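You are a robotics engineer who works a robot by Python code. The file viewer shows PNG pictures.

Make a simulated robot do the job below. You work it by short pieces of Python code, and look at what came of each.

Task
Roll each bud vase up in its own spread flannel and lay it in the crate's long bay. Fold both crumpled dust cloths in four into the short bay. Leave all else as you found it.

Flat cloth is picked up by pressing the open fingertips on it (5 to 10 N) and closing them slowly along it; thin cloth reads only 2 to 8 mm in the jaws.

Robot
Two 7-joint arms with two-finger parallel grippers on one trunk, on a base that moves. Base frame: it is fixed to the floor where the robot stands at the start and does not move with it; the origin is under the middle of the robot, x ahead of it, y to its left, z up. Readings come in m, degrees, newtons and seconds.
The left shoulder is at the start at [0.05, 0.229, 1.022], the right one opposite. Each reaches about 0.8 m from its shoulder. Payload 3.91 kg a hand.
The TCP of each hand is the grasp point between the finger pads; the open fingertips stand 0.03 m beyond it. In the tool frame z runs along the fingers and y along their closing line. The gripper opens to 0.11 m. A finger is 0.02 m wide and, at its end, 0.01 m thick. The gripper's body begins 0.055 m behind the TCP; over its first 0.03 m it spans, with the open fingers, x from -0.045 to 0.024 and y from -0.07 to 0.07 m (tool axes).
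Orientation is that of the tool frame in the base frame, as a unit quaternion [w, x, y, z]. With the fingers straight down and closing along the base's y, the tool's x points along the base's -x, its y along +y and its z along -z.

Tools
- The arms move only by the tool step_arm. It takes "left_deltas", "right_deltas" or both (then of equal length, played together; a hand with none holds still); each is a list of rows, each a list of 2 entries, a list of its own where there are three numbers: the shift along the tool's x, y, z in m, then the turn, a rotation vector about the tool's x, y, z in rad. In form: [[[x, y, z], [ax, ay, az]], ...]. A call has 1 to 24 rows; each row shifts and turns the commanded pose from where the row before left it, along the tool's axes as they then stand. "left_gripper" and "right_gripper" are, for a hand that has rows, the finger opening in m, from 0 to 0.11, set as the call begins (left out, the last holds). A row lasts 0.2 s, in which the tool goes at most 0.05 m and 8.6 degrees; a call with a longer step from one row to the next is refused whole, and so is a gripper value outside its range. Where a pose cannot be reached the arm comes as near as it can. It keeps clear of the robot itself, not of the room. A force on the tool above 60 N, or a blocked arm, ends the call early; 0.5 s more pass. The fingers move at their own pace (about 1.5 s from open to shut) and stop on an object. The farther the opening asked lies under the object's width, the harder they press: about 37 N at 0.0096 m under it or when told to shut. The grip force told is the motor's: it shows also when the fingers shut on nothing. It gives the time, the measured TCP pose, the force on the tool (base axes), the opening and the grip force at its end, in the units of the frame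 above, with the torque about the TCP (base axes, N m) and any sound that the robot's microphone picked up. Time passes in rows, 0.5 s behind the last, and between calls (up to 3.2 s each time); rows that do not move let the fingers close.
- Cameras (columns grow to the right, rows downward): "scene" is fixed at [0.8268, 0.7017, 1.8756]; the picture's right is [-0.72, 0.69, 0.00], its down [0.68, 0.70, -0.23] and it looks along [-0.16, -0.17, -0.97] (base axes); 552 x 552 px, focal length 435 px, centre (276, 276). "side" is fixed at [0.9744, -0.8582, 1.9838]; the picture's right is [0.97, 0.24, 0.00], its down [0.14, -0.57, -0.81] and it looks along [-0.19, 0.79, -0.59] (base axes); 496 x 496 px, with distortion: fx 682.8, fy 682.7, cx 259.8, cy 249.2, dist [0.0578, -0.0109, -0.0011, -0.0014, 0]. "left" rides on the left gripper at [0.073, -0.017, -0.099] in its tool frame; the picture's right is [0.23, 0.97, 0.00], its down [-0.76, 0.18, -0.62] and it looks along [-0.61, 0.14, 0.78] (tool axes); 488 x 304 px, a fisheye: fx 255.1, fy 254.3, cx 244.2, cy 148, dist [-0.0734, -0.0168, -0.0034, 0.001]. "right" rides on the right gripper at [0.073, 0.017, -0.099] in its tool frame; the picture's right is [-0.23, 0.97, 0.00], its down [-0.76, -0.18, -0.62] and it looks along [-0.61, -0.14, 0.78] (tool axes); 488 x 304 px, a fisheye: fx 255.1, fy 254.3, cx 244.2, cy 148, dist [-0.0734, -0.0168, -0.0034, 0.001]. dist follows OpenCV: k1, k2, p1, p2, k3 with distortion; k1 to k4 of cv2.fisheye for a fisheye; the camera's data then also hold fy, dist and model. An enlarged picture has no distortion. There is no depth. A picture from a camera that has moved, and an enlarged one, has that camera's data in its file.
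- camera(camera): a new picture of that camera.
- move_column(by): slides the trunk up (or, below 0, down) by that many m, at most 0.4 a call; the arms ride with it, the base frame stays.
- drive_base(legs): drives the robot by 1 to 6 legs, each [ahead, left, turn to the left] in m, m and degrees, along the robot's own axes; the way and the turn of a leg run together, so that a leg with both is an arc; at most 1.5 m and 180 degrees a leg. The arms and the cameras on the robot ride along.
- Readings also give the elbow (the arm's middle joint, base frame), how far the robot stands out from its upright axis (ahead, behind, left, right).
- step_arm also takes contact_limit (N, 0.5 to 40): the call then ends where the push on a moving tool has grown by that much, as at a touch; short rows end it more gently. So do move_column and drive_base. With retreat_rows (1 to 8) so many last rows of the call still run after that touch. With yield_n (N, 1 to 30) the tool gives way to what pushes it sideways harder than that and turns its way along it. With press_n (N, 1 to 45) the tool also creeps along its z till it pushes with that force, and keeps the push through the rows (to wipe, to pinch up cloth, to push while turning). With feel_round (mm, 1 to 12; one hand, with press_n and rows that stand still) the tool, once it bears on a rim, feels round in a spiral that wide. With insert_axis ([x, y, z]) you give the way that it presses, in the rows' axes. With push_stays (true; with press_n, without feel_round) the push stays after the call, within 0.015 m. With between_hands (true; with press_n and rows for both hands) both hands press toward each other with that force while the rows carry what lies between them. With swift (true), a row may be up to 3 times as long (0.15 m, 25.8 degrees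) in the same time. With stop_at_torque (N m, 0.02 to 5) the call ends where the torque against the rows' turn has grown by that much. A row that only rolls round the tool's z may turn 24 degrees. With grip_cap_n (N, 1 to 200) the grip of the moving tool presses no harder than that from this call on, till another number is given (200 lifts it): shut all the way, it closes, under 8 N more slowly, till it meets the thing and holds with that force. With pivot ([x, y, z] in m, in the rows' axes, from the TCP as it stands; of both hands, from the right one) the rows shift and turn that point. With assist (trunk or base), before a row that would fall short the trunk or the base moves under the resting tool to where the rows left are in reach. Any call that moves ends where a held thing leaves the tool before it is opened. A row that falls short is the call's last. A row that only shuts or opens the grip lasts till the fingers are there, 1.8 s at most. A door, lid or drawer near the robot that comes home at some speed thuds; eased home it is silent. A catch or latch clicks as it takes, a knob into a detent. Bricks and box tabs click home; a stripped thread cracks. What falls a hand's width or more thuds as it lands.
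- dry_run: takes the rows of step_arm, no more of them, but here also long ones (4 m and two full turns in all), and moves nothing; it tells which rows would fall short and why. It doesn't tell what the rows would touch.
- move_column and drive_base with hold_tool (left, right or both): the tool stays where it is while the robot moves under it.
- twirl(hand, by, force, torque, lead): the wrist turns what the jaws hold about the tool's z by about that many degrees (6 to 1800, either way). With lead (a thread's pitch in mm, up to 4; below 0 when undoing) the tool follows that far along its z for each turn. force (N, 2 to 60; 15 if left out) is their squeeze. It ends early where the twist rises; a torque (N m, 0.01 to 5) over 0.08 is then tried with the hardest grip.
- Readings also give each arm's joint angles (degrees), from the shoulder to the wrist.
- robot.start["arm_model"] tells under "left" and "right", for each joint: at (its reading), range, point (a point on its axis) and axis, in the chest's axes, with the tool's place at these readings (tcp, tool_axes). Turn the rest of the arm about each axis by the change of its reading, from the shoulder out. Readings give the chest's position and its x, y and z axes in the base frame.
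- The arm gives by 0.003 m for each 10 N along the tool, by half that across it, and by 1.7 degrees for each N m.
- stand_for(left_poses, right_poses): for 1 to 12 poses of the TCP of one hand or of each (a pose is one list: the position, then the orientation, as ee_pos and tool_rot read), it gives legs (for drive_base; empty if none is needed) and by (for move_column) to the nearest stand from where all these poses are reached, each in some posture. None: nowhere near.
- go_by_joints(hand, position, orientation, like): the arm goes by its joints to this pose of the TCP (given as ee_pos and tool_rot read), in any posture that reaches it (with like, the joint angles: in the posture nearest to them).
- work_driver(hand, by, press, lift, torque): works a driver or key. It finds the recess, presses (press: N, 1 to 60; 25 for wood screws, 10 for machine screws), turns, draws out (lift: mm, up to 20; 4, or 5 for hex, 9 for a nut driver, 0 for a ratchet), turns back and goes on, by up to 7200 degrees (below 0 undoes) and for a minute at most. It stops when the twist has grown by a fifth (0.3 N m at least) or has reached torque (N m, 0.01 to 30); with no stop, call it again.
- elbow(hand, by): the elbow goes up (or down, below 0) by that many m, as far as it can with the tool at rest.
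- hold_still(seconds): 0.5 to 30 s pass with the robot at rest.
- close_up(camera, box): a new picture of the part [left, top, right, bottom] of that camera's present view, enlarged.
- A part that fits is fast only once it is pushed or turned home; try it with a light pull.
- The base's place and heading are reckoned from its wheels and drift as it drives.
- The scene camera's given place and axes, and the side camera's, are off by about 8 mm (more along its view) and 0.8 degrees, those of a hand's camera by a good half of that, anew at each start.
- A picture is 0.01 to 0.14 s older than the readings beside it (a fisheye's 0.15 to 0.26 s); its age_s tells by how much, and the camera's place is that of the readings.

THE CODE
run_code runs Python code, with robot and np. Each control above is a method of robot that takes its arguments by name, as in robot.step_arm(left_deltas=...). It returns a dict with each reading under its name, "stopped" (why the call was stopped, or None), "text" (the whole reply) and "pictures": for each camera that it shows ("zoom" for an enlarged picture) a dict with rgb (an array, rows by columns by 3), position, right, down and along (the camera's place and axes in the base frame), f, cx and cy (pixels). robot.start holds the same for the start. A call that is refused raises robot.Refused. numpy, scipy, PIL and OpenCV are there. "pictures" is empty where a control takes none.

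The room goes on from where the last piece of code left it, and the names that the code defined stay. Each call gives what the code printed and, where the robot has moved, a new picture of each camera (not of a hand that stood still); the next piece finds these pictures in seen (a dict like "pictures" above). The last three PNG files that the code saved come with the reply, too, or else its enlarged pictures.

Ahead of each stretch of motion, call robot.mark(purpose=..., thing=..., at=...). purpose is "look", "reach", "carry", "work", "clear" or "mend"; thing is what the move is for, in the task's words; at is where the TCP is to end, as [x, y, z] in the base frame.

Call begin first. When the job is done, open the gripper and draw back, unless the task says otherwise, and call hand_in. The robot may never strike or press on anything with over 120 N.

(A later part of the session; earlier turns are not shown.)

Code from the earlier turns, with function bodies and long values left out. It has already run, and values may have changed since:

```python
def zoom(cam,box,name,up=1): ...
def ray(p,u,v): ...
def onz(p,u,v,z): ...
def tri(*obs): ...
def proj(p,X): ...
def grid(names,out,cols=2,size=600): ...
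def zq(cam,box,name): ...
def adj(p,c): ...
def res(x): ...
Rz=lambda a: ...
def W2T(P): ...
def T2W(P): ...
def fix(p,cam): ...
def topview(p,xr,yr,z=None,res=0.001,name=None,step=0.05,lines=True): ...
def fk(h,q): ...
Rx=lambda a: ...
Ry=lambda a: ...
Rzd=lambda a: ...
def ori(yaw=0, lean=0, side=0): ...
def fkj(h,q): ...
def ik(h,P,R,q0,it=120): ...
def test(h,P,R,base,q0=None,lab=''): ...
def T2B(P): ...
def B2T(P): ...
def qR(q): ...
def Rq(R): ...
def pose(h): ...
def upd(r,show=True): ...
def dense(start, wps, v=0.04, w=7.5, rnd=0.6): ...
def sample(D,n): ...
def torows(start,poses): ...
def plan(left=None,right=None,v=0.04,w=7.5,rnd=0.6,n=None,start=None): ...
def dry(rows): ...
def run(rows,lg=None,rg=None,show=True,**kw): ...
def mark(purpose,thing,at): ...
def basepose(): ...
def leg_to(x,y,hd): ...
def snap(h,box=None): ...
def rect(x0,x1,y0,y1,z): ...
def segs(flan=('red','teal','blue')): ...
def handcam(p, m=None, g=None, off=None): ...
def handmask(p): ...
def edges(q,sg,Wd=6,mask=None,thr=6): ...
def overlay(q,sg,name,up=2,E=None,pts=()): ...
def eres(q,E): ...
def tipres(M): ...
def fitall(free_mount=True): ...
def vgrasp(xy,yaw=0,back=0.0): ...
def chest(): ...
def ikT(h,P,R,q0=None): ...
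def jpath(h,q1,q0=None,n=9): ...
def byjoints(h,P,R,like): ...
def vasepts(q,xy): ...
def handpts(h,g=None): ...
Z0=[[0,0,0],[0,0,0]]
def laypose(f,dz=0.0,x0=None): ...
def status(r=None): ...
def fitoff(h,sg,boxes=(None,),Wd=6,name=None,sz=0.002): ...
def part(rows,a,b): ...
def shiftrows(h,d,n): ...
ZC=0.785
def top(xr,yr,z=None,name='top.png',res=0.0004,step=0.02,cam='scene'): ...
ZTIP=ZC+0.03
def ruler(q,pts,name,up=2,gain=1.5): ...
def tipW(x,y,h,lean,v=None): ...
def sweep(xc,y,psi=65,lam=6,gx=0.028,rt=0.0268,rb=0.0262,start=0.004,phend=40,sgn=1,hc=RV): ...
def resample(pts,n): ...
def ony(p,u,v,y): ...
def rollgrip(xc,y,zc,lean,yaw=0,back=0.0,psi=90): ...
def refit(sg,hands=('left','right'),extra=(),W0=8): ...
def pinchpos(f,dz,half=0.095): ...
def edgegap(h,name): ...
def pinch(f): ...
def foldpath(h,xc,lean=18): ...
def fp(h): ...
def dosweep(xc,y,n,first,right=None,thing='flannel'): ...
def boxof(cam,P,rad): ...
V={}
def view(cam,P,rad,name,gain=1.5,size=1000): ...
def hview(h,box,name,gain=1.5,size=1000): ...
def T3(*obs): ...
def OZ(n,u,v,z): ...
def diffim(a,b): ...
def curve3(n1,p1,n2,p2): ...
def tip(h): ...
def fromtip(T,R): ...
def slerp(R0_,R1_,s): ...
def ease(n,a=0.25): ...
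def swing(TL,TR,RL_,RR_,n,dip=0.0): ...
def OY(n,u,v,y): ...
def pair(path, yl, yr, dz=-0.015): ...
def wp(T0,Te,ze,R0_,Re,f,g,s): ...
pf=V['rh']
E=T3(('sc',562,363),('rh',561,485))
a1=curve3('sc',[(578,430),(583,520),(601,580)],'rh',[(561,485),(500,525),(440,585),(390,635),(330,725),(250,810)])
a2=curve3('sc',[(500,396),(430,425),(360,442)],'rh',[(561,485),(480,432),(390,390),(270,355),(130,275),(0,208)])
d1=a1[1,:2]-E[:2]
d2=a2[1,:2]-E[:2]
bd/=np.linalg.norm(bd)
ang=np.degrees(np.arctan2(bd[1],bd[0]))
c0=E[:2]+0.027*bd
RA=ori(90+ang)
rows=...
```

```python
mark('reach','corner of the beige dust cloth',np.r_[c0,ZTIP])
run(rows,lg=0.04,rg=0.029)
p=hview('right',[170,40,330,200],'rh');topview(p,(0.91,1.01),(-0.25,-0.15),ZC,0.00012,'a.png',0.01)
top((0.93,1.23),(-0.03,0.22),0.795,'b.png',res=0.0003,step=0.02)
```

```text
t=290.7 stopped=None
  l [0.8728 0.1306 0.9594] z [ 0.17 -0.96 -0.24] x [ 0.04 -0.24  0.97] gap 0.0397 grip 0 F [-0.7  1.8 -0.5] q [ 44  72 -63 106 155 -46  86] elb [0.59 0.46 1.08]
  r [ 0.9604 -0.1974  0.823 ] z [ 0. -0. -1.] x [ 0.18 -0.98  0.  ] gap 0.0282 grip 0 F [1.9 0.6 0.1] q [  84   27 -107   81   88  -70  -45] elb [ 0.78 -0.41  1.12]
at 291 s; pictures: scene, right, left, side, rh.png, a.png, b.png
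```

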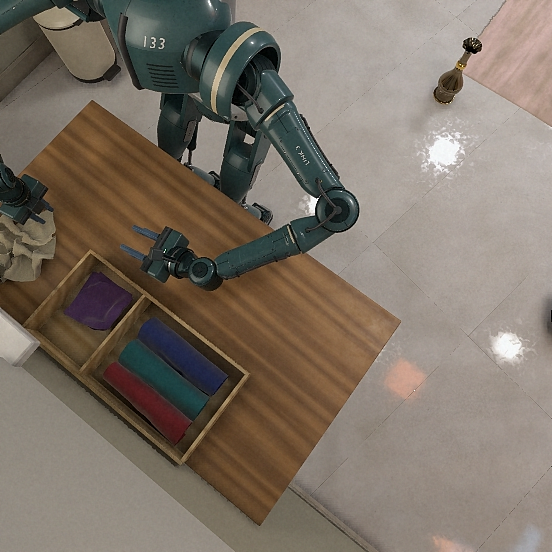

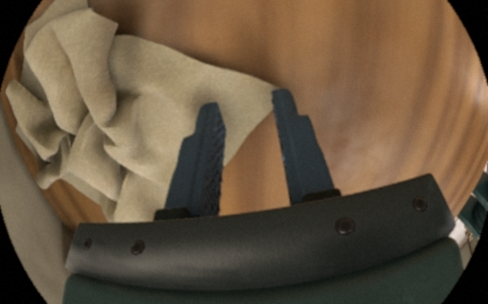

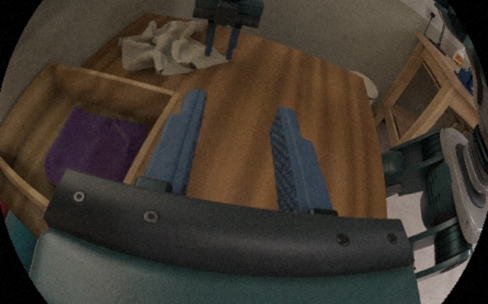

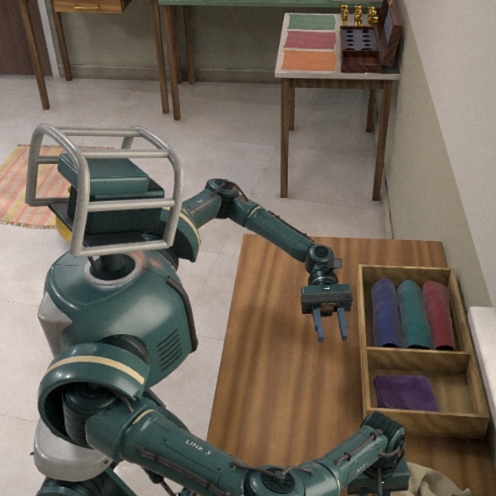

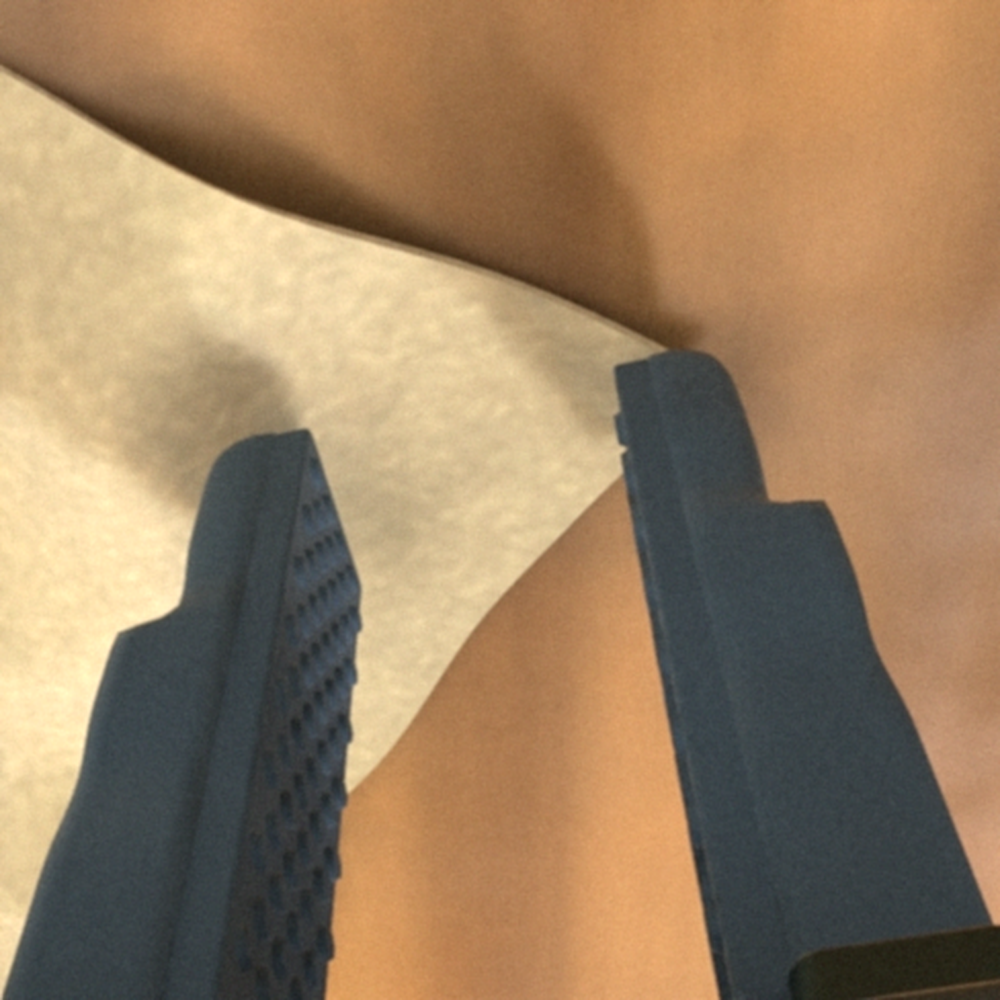

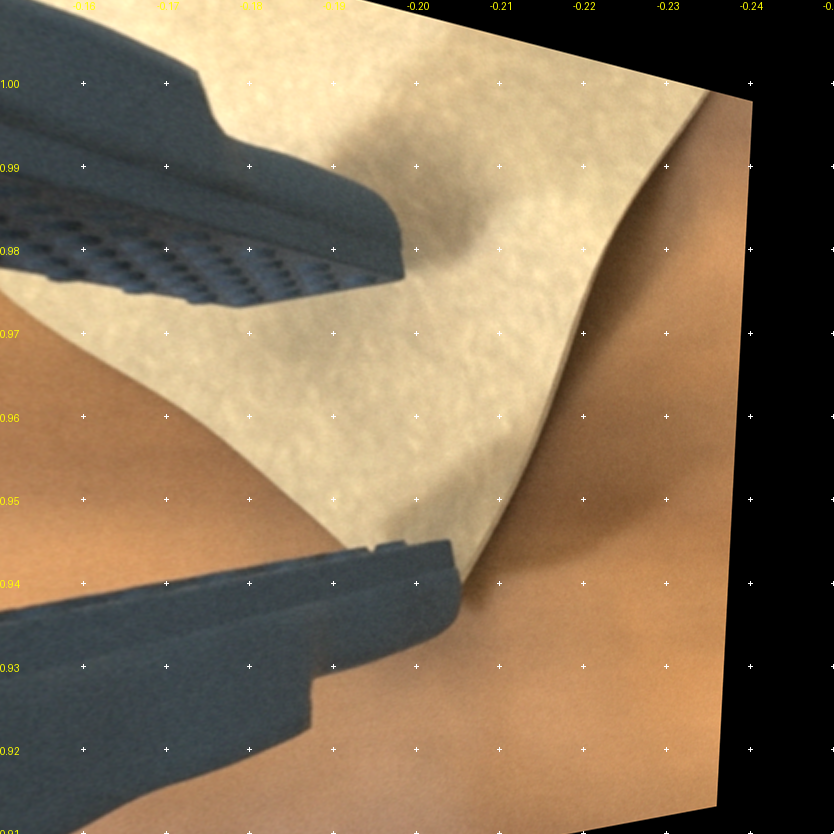

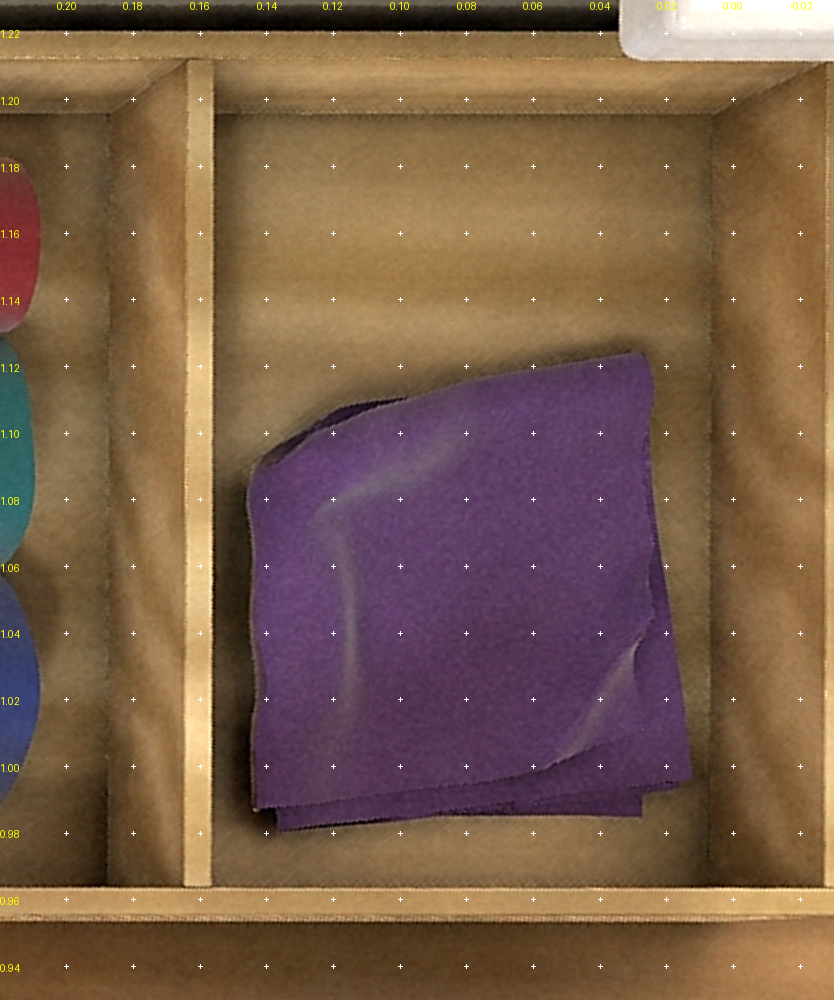

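```python
run({'right':shiftrows('right',[0,0,-0.007],2)+[Z0]*3},press_n=7)
hview('right',[170,40,330,200],'rh0')
run({'right':[Z0]*6},rg=0.0,press_n=7,grip_cap_n=25)
hview('right',[170,40,330,200],'rh')
```

```text
t=292.1 stopped=None
  l [0.8716 0.1306 0.9595] z [ 0.17 -0.96 -0.24] x [ 0.04 -0.24  0.97] gap 0.0397 grip 0 F [-0.9  1.5 -0.6] q [ 44  72 -63 106 155 -46  86] elb [0.59 0.46 1.08]
  r [ 0.9603 -0.1975  0.8149] z [ 0. -0. -1.] x [ 0.18 -0.98  0.  ] gap 0.0282 grip 0 F [ 1.  -0.2  7.9] q [  83   26 -107   81   87  -70  -45] elb [ 0.78 -0.41  1.11]
t=294.4 stopped=None
  l [0.8716 0.1307 0.9595] z [ 0.17 -0.96 -0.24] x [ 0.04 -0.24  0.97] gap 0.0397 grip 0 F [-0.5  1.5 -0.6] q [ 44  72 -63 106 155 -46  86] elb [0.59 0.46 1.08]
  r [ 0.9608 -0.1969  0.8148] z [ 0.01  0.01 -1.  ] x [ 0.18 -0.98 -0.  ] gap 0.0000 grip 14 F [1.2 0.7 7.3] q [  83   27 -106   81   87  -70  -45] elb [ 0.78 -0.41  1.11]
at 294 s; pictures: scene, right, side, rh0.png, rh.png
```

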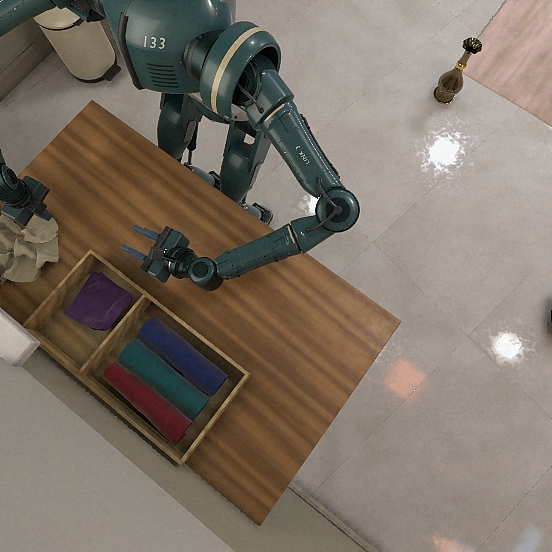

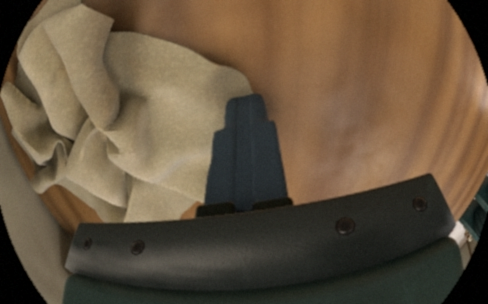

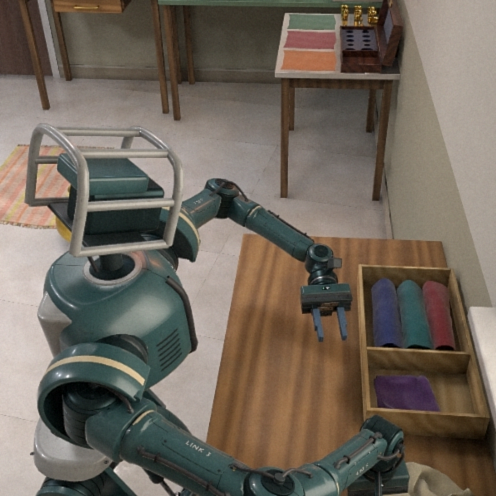

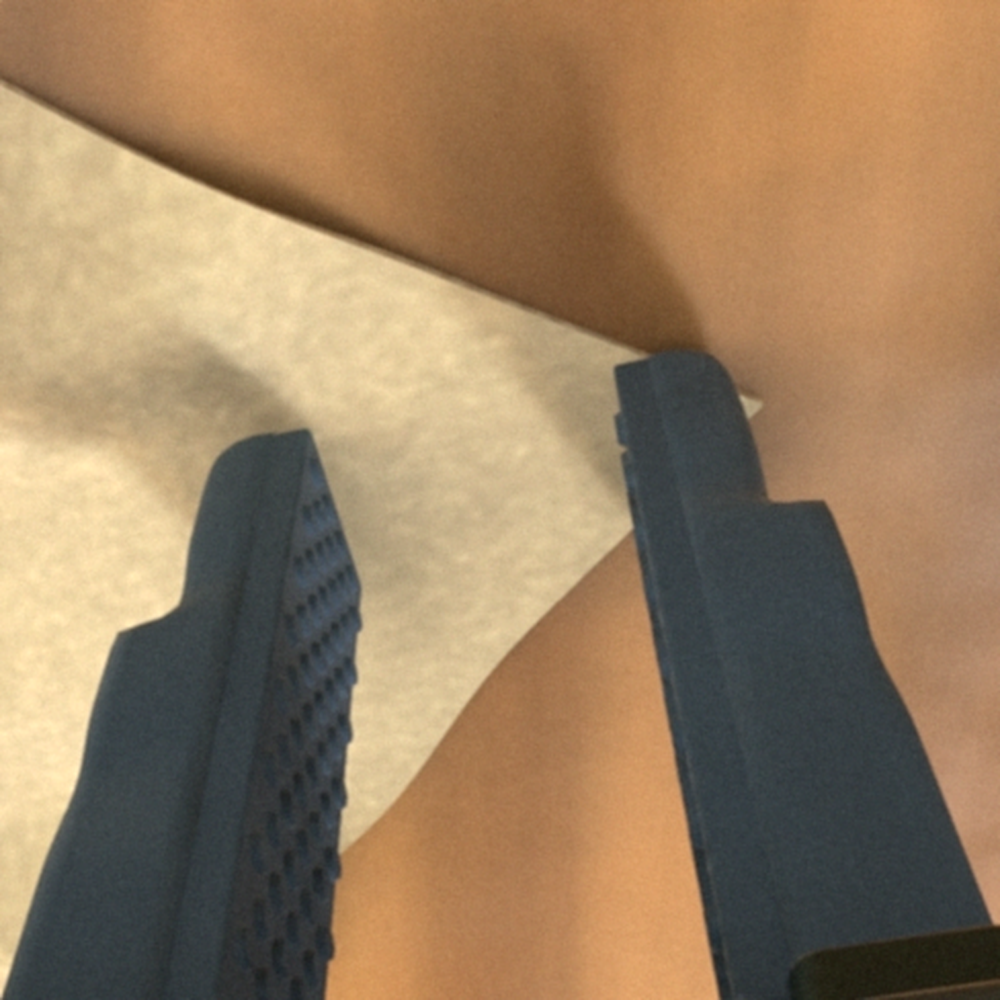

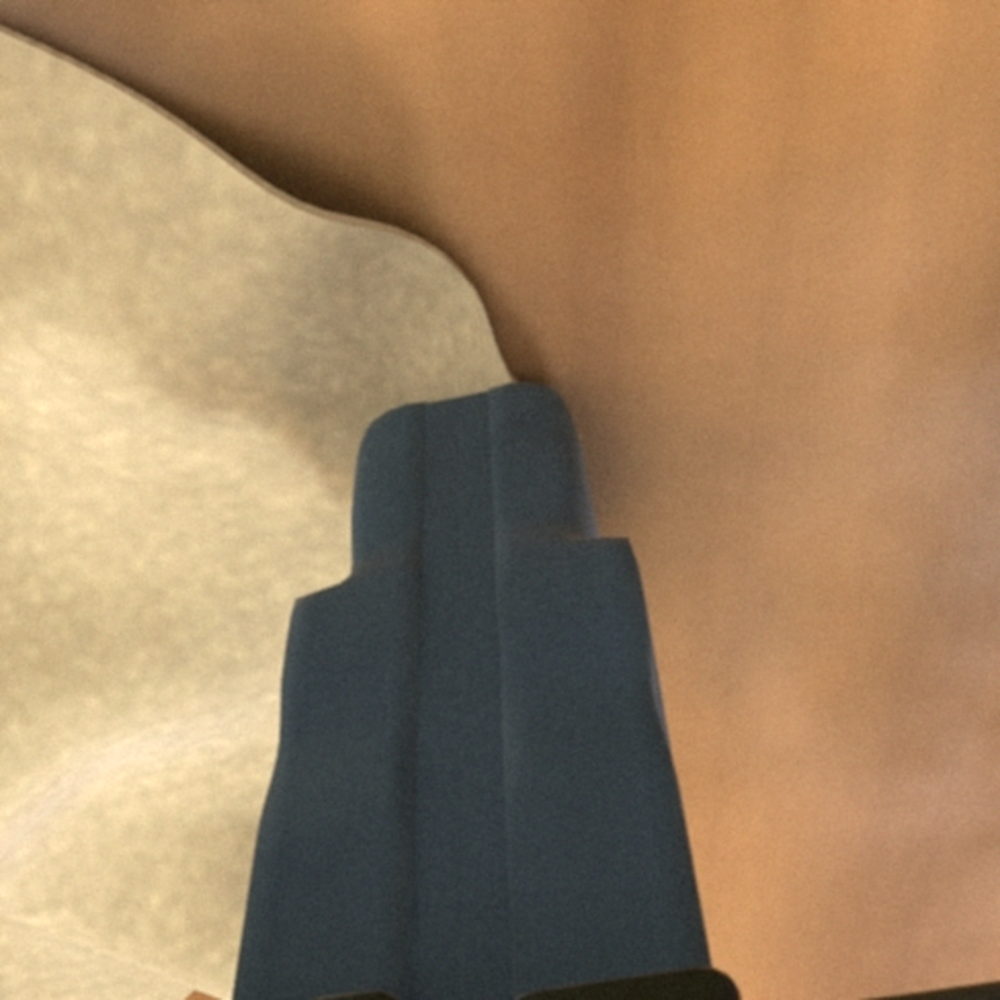

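```python
Pr,Rr=pose('right')
mark('mend','corner of the beige dust cloth',Pr+np.r_[0.016*bd,0.0])
run({'right':shiftrows('right',[0,0,0.010],1)},show=False)
run({'right':shiftrows('right',np.r_[0.016*bd,0.002],3)},rg=0.036)
p=hview('right',[170,40,330,200],'rh');topview(p,(0.92,1.02),(-0.25,-0.15),ZC,0.00012,'a.png',0.01);view('scene',[0.97,-0.19,0.79],0.05,'sc')
```

```text
t=295.8 stopped=None
  l [0.8721 0.1306 0.9594] z [ 0.17 -0.96 -0.24] x [ 0.04 -0.24  0.97] gap 0.0397 grip 0 F [-0.7  1.7 -0.7] q [ 44  72 -63 106 155 -46  86] elb [0.59 0.46 1.08]
  r [ 0.9758 -0.1953  0.8239] z [ 0.  0. -1.] x [ 0.18 -0.98 -0.  ] gap 0.0358 grip 0 F [2.  0.4 0.1] q [  84   25 -105   77   88  -71  -48] elb [ 0.78 -0.4   1.11]
at 296 s; pictures: scene, right, side, rh.png, a.png, sc.png
```

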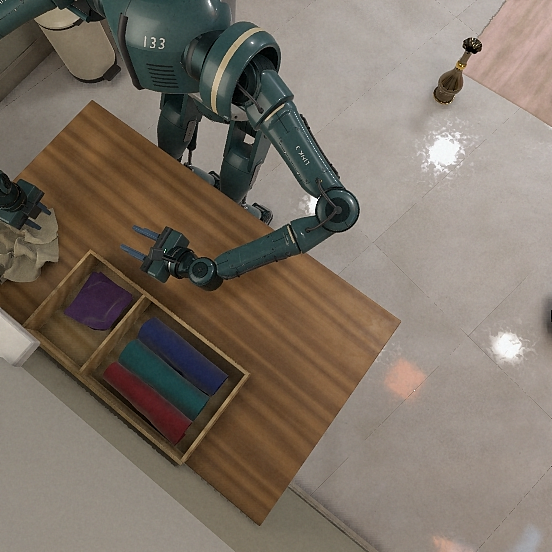

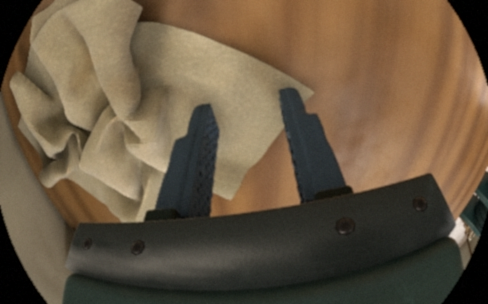

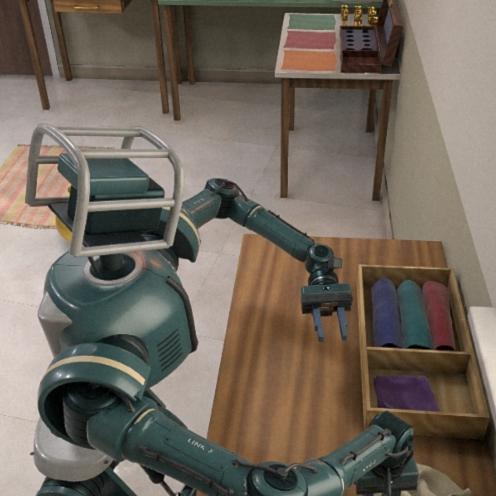

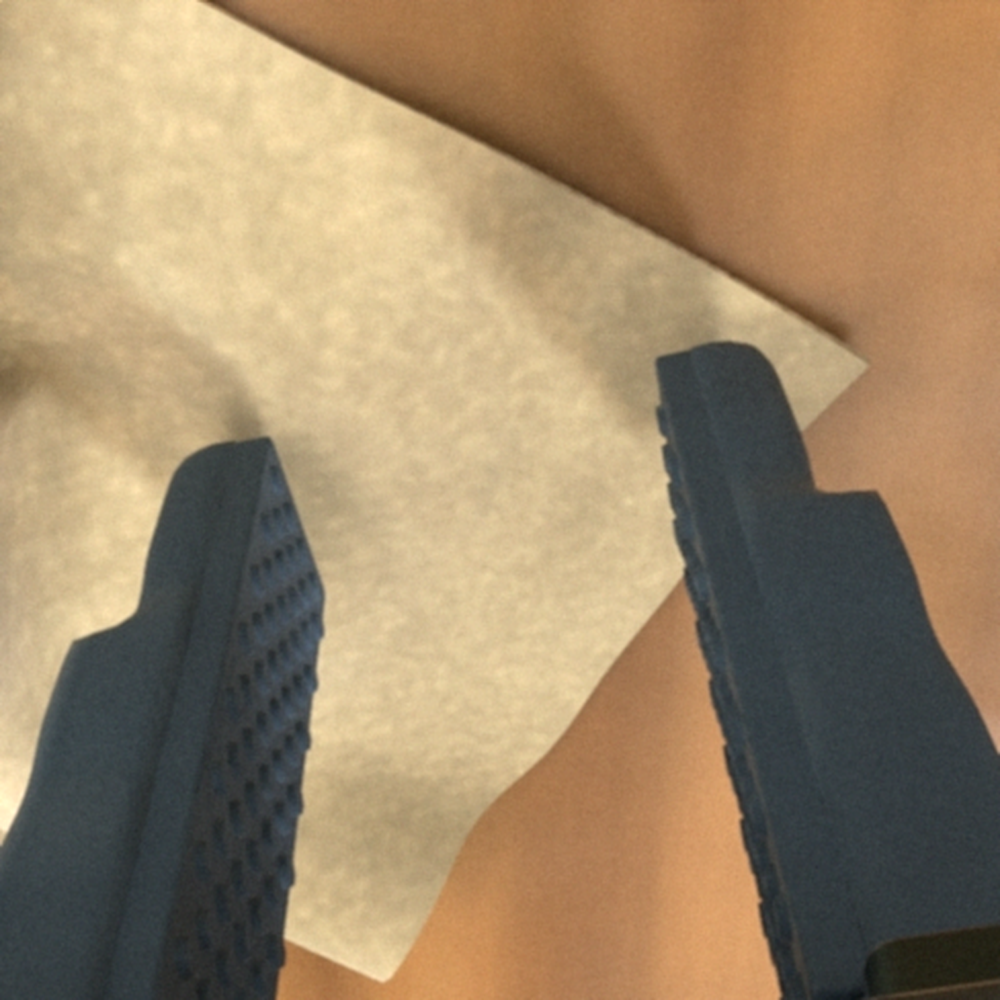

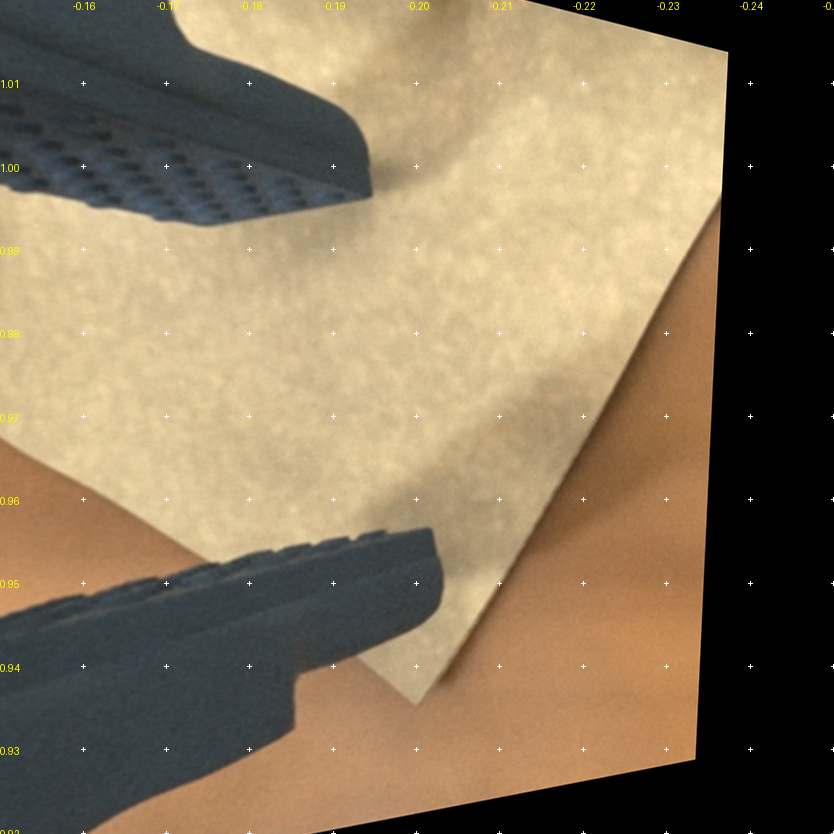

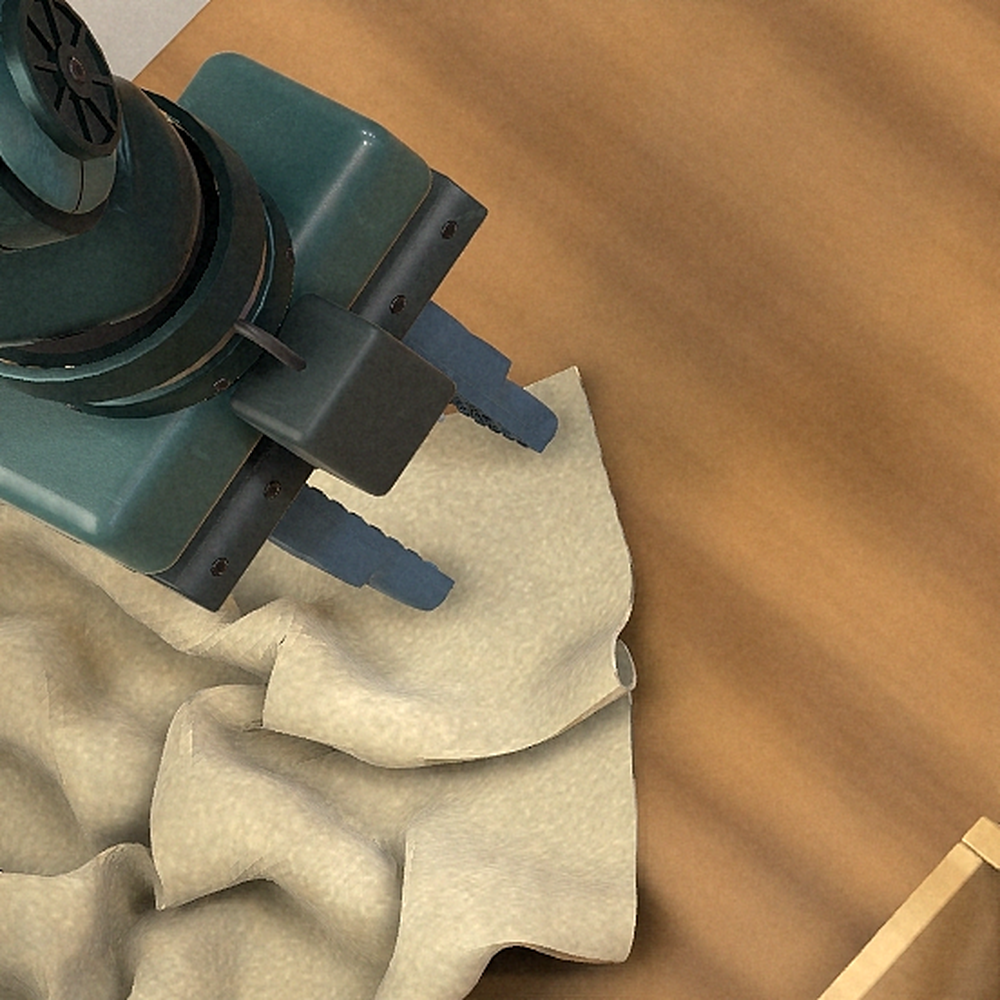

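```python
c0=np.array([0.9358,-0.2003])+0.0355*bd
Pr,Rr=pose('right')
mark('mend','corner of the beige dust cloth',np.r_[c0,ZTIP])
run({'right':shiftrows('right',np.r_[c0-Pr[:2],-0.008],2)+[Z0]*3},rg=0.039,press_n=7)
hview('right',[170,40,330,200],'rh0')
run({'right':[Z0]*7},rg=0.0,press_n=7,grip_cap_n=25)
hview('right',[170,40,330,200],'rh');view('scene',[0.97,-0.19,0.79],0.05,'sc')
```

```text
t=297.2 stopped=None
  l [0.8717 0.1306 0.9592] z [ 0.17 -0.96 -0.24] x [ 0.04 -0.24  0.97] gap 0.0397 grip 0 F [-0.7  1.7 -0.4] q [ 44  72 -63 106 155 -46  86] elb [0.59 0.46 1.08]
  r [ 0.9716 -0.1939  0.815 ] z [ 0.  0. -1.] x [ 0.18 -0.98 -0.  ] gap 0.0390 grip 0 F [ 3.1 -0.1  6.3] q [  83   25 -105   77   87  -70  -47] elb [ 0.78 -0.4   1.11]
t=300.2 stopped=None
  l [0.8716 0.1307 0.9595] z [ 0.17 -0.96 -0.24] x [ 0.04 -0.24  0.97] gap 0.0397 grip 0 F [-1.   1.5 -0.6] q [ 44  72 -63 106 155 -46  86] elb [0.59 0.46 1.08]
  r [ 0.9704 -0.1933  0.815 ] z [-0.    0.01 -1.  ] x [ 0.18 -0.98 -0.01] gap 0.0022 grip 22 F [1.6 0.2 6.1] q [  82   25 -105   77   87  -71  -47] elb [ 0.78 -0.4   1.11]
at 300 s; pictures: scene, right, side, rh0.png, rh.png, sc.png
```

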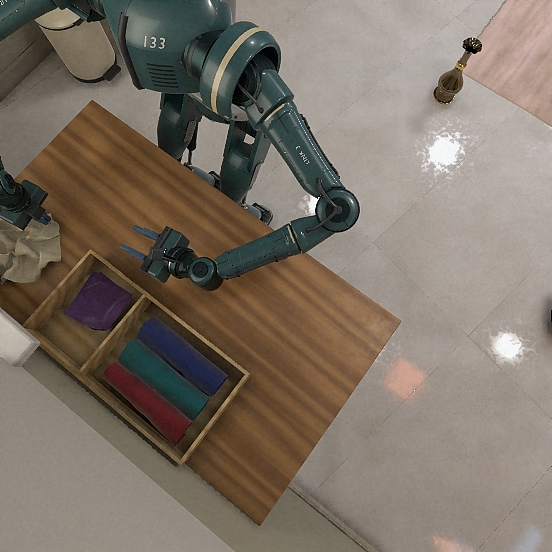

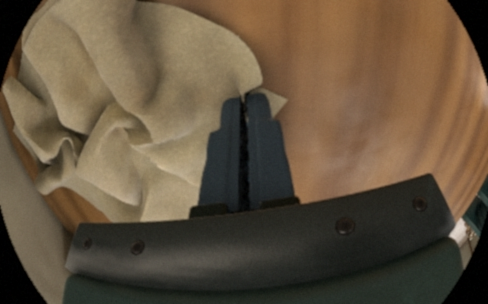

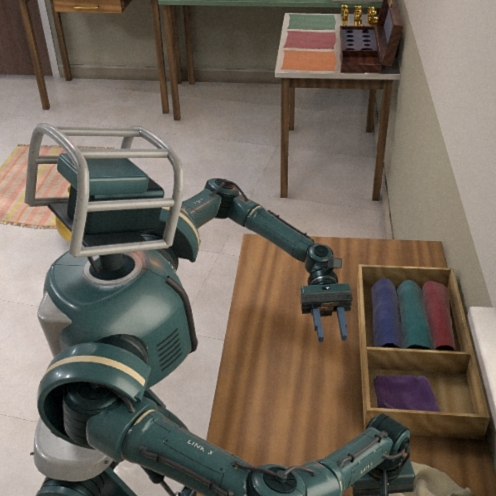

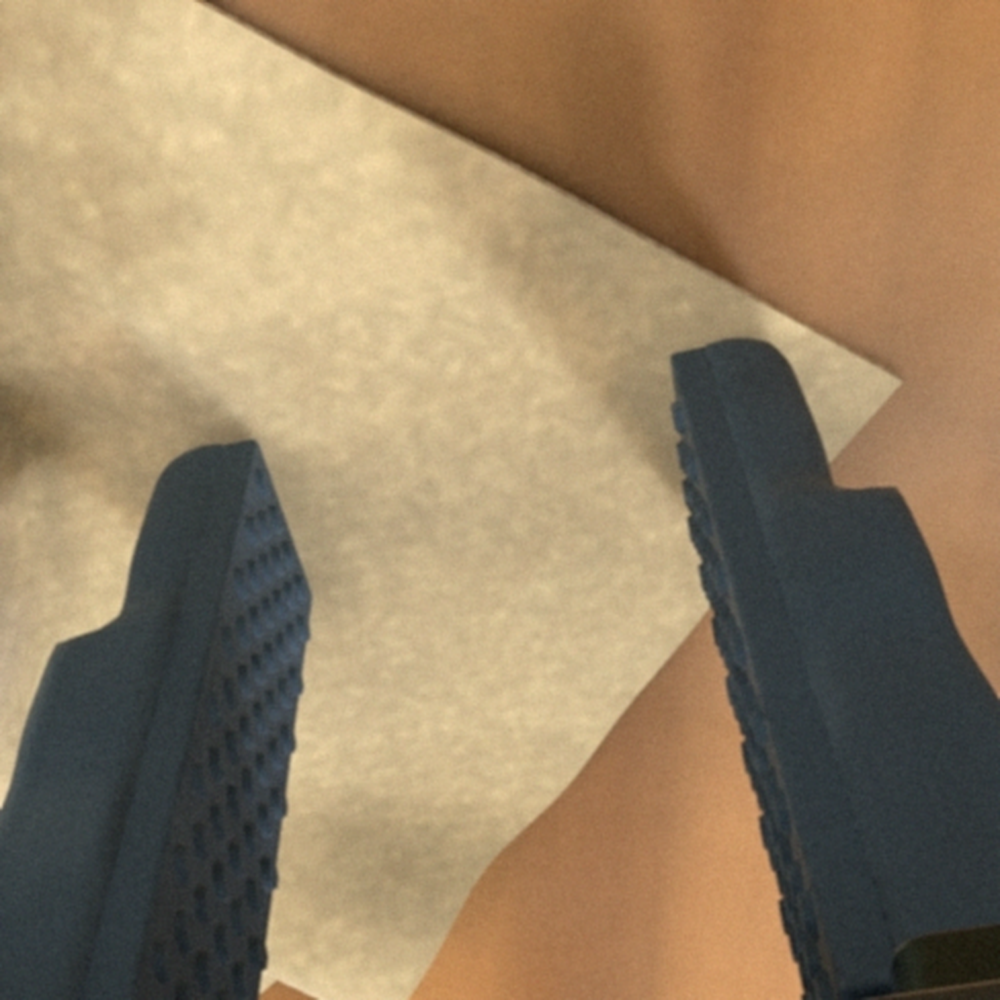

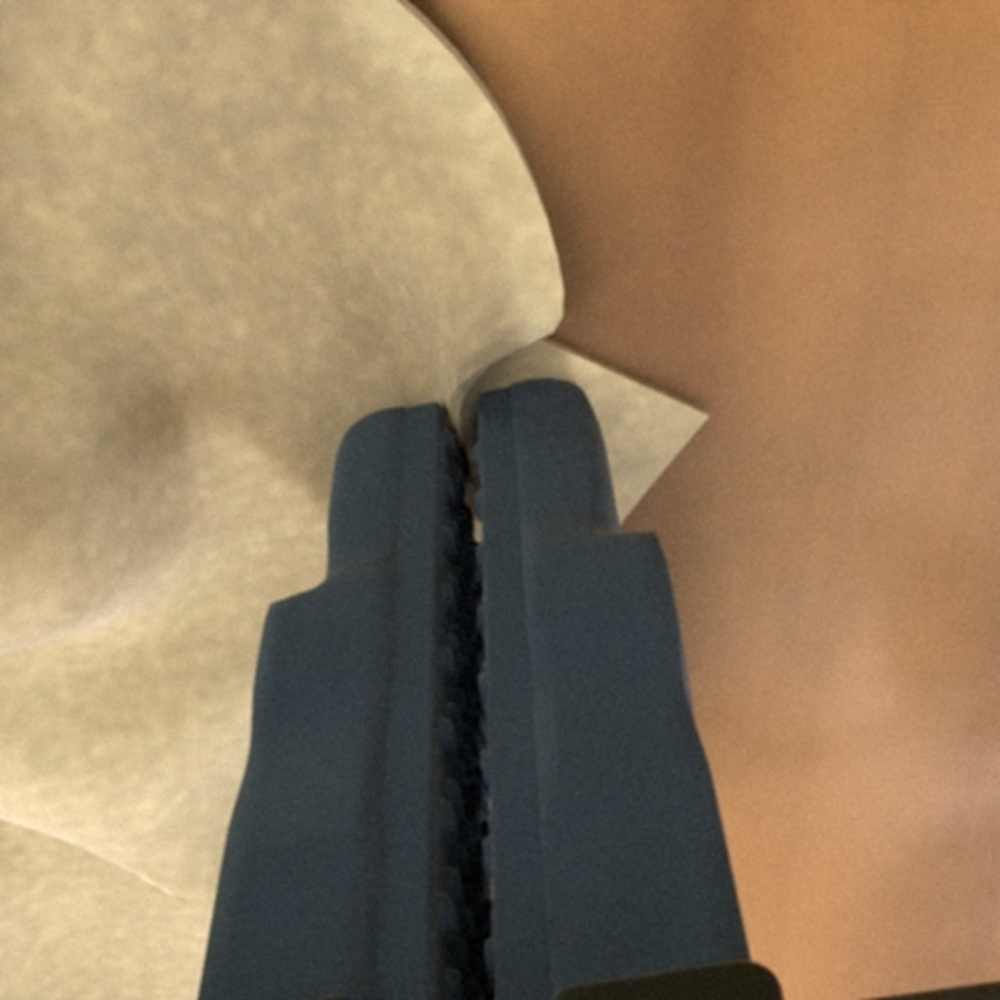

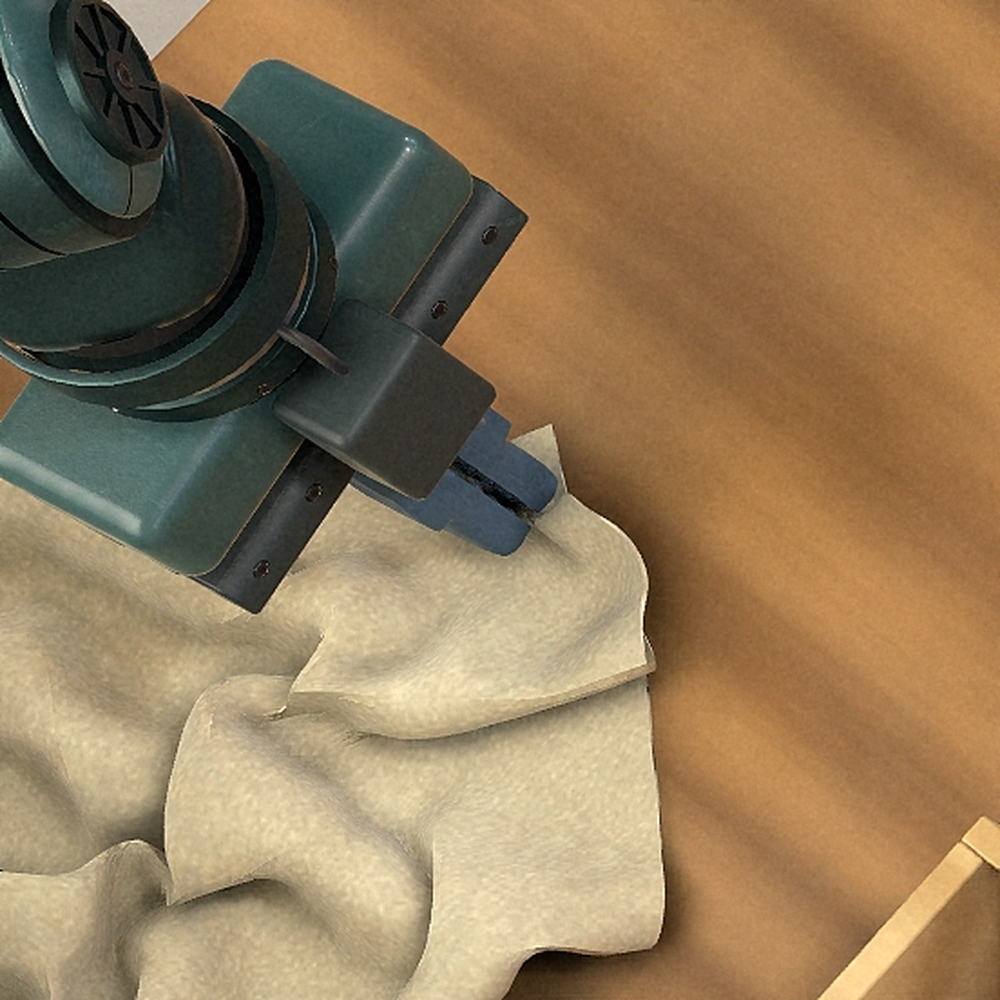

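```python
Pr,Rr=pose('right')
mark('carry','beige dust cloth',[0.772,-0.09,1.16])
rows=plan(right=[(Pr+[0,0,0.035],Rr,0.015),(np.array([0.935,-0.175,1.0]),ori(65)),(np.array([0.845,-0.095,1.165]),ori(10))],v=0.025,w=6)
dry(rows)
run(rows,show=False)
r=upd(robot.drive_base(legs=[leg_to(0.372,-0.055,-0.4)]))
print(basepose())
```

```text
rows 20
every row is in reach
t=306.1 stopped=None
  l [0.7979 0.1352 0.9594] z [ 0.17 -0.96 -0.24] x [ 0.04 -0.24  0.97] gap 0.0397 grip 0 F [-0.8  1.5 -0.4] q [ 44  72 -63 106 155 -46  86] elb [0.51 0.46 1.08]
  r [ 0.7715 -0.0892  1.1612] z [ 0. -0. -1.] x [-0.98 -0.18 -0.  ] gap 0.0022 grip 22 F [ 0.2 -0.3  0.4] q [121  19 -90  93 120 -98  66] elb [ 0.68 -0.37  1.3 ]
(np.float64(0.3733820036044171), np.float64(-0.05663385020036953), np.float64(-0.2697198204957516))
at 306 s; pictures: scene, right, left, side
```

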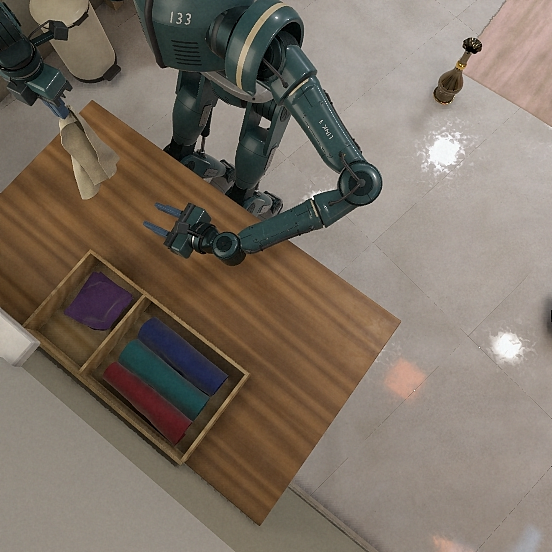

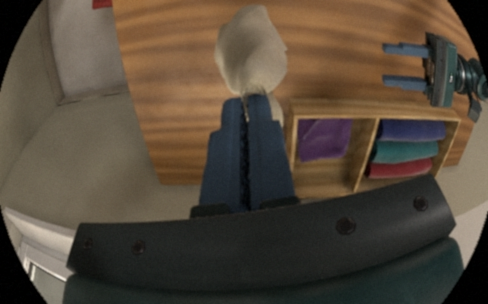

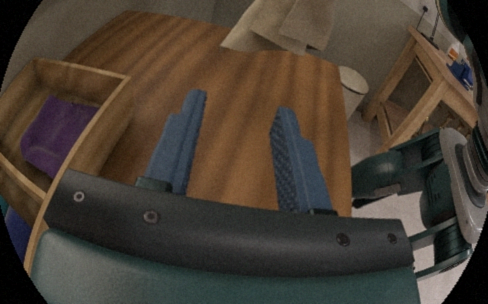

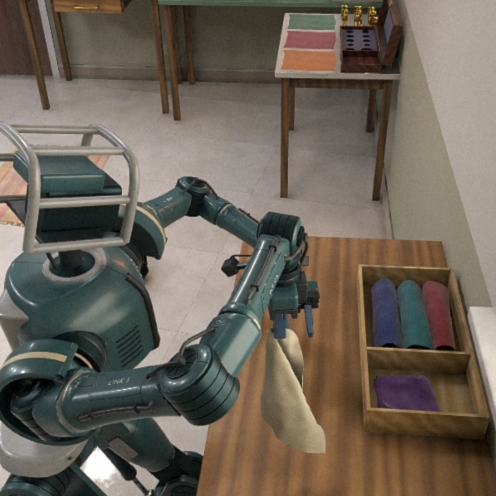

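```python
view('scene',[0.78,-0.08,0.95],0.17,'sc');hview('left',[130,0,360,230],'lh',gain=1.6);hview('right',[130,0,360,230],'rh',gain=1.3)
```

```text
at 311 s; pictures: sc.png, lh.png, rh.png
```

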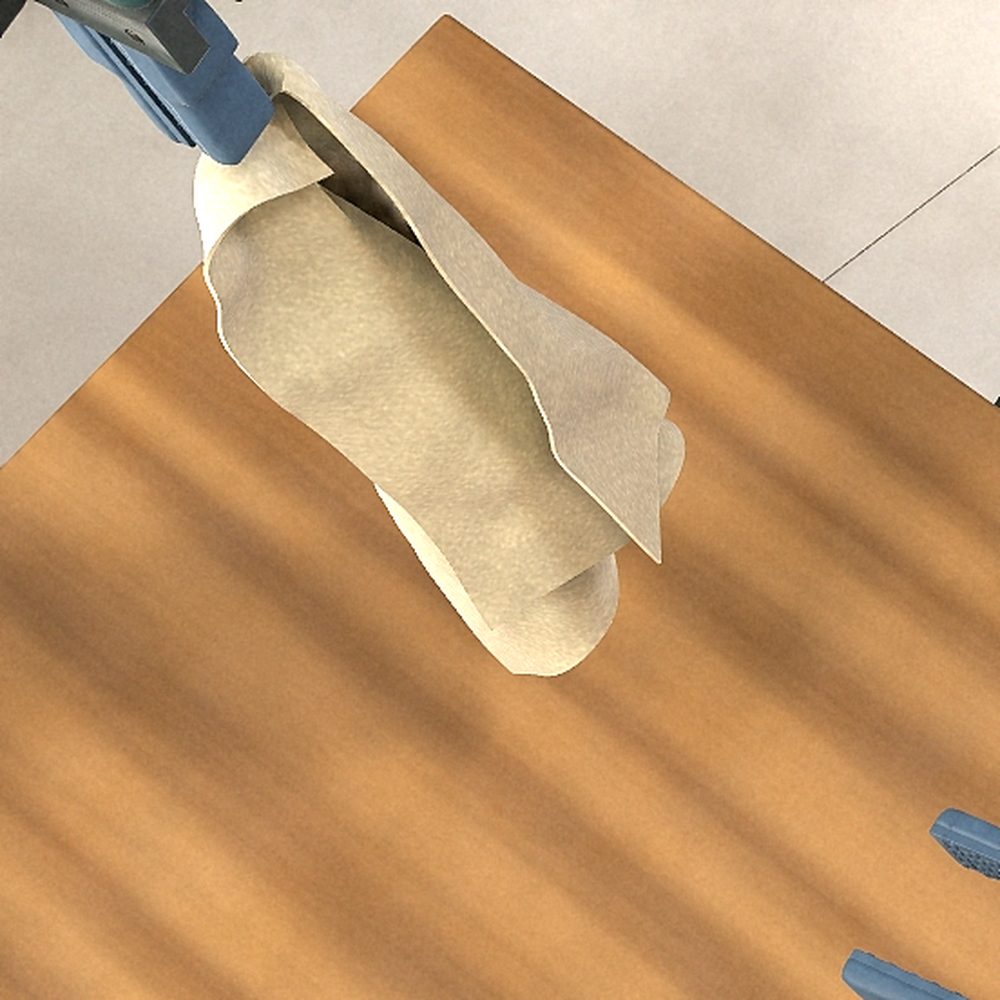

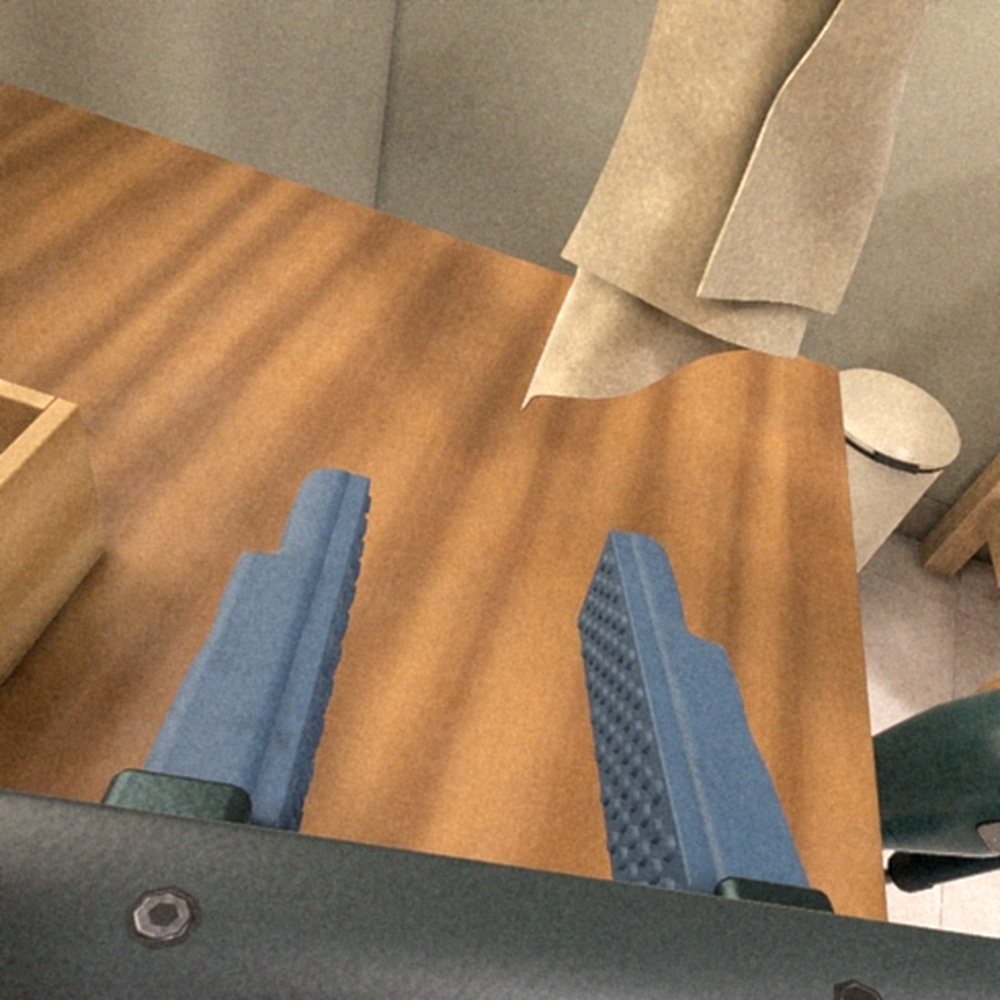

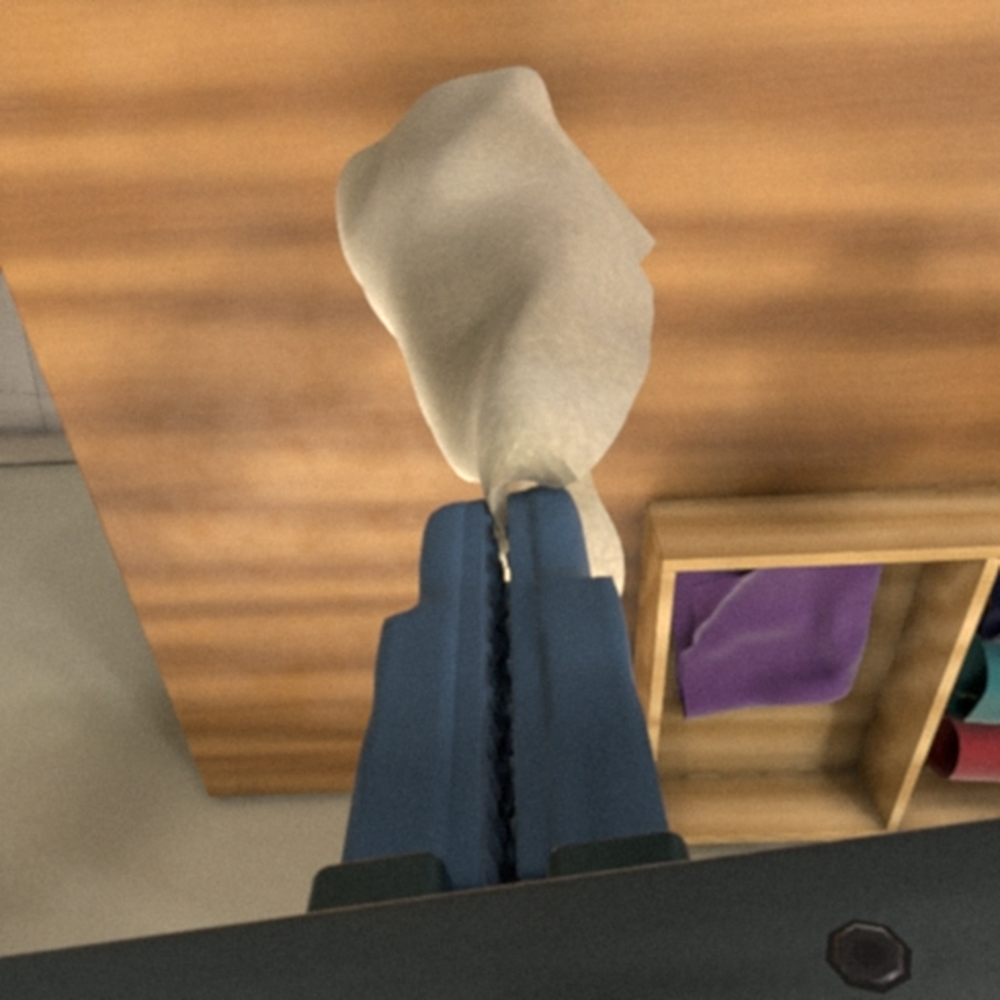

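```python
view('scene',[0.775,-0.08,0.93],0.08,'sc2');hview('left',[235,0,345,110],'lh2',gain=1.6);view('side',[0.775,-0.08,0.96],0.16,'sd',gain=1.2)
T3(('sc',660,564),('lh',698,296),('rh',655,241));T3(('sc',492,630),('lh',562,256))
```

```text
[ 0.7683 -0.0361  0.9408] [0.0044, 0.0043, 0.0015]
[ 0.8132 -0.0688  0.926 ] [0.0024, 0.0024]
at 312 s; pictures: sc2.png, lh2.png, sd.png
```

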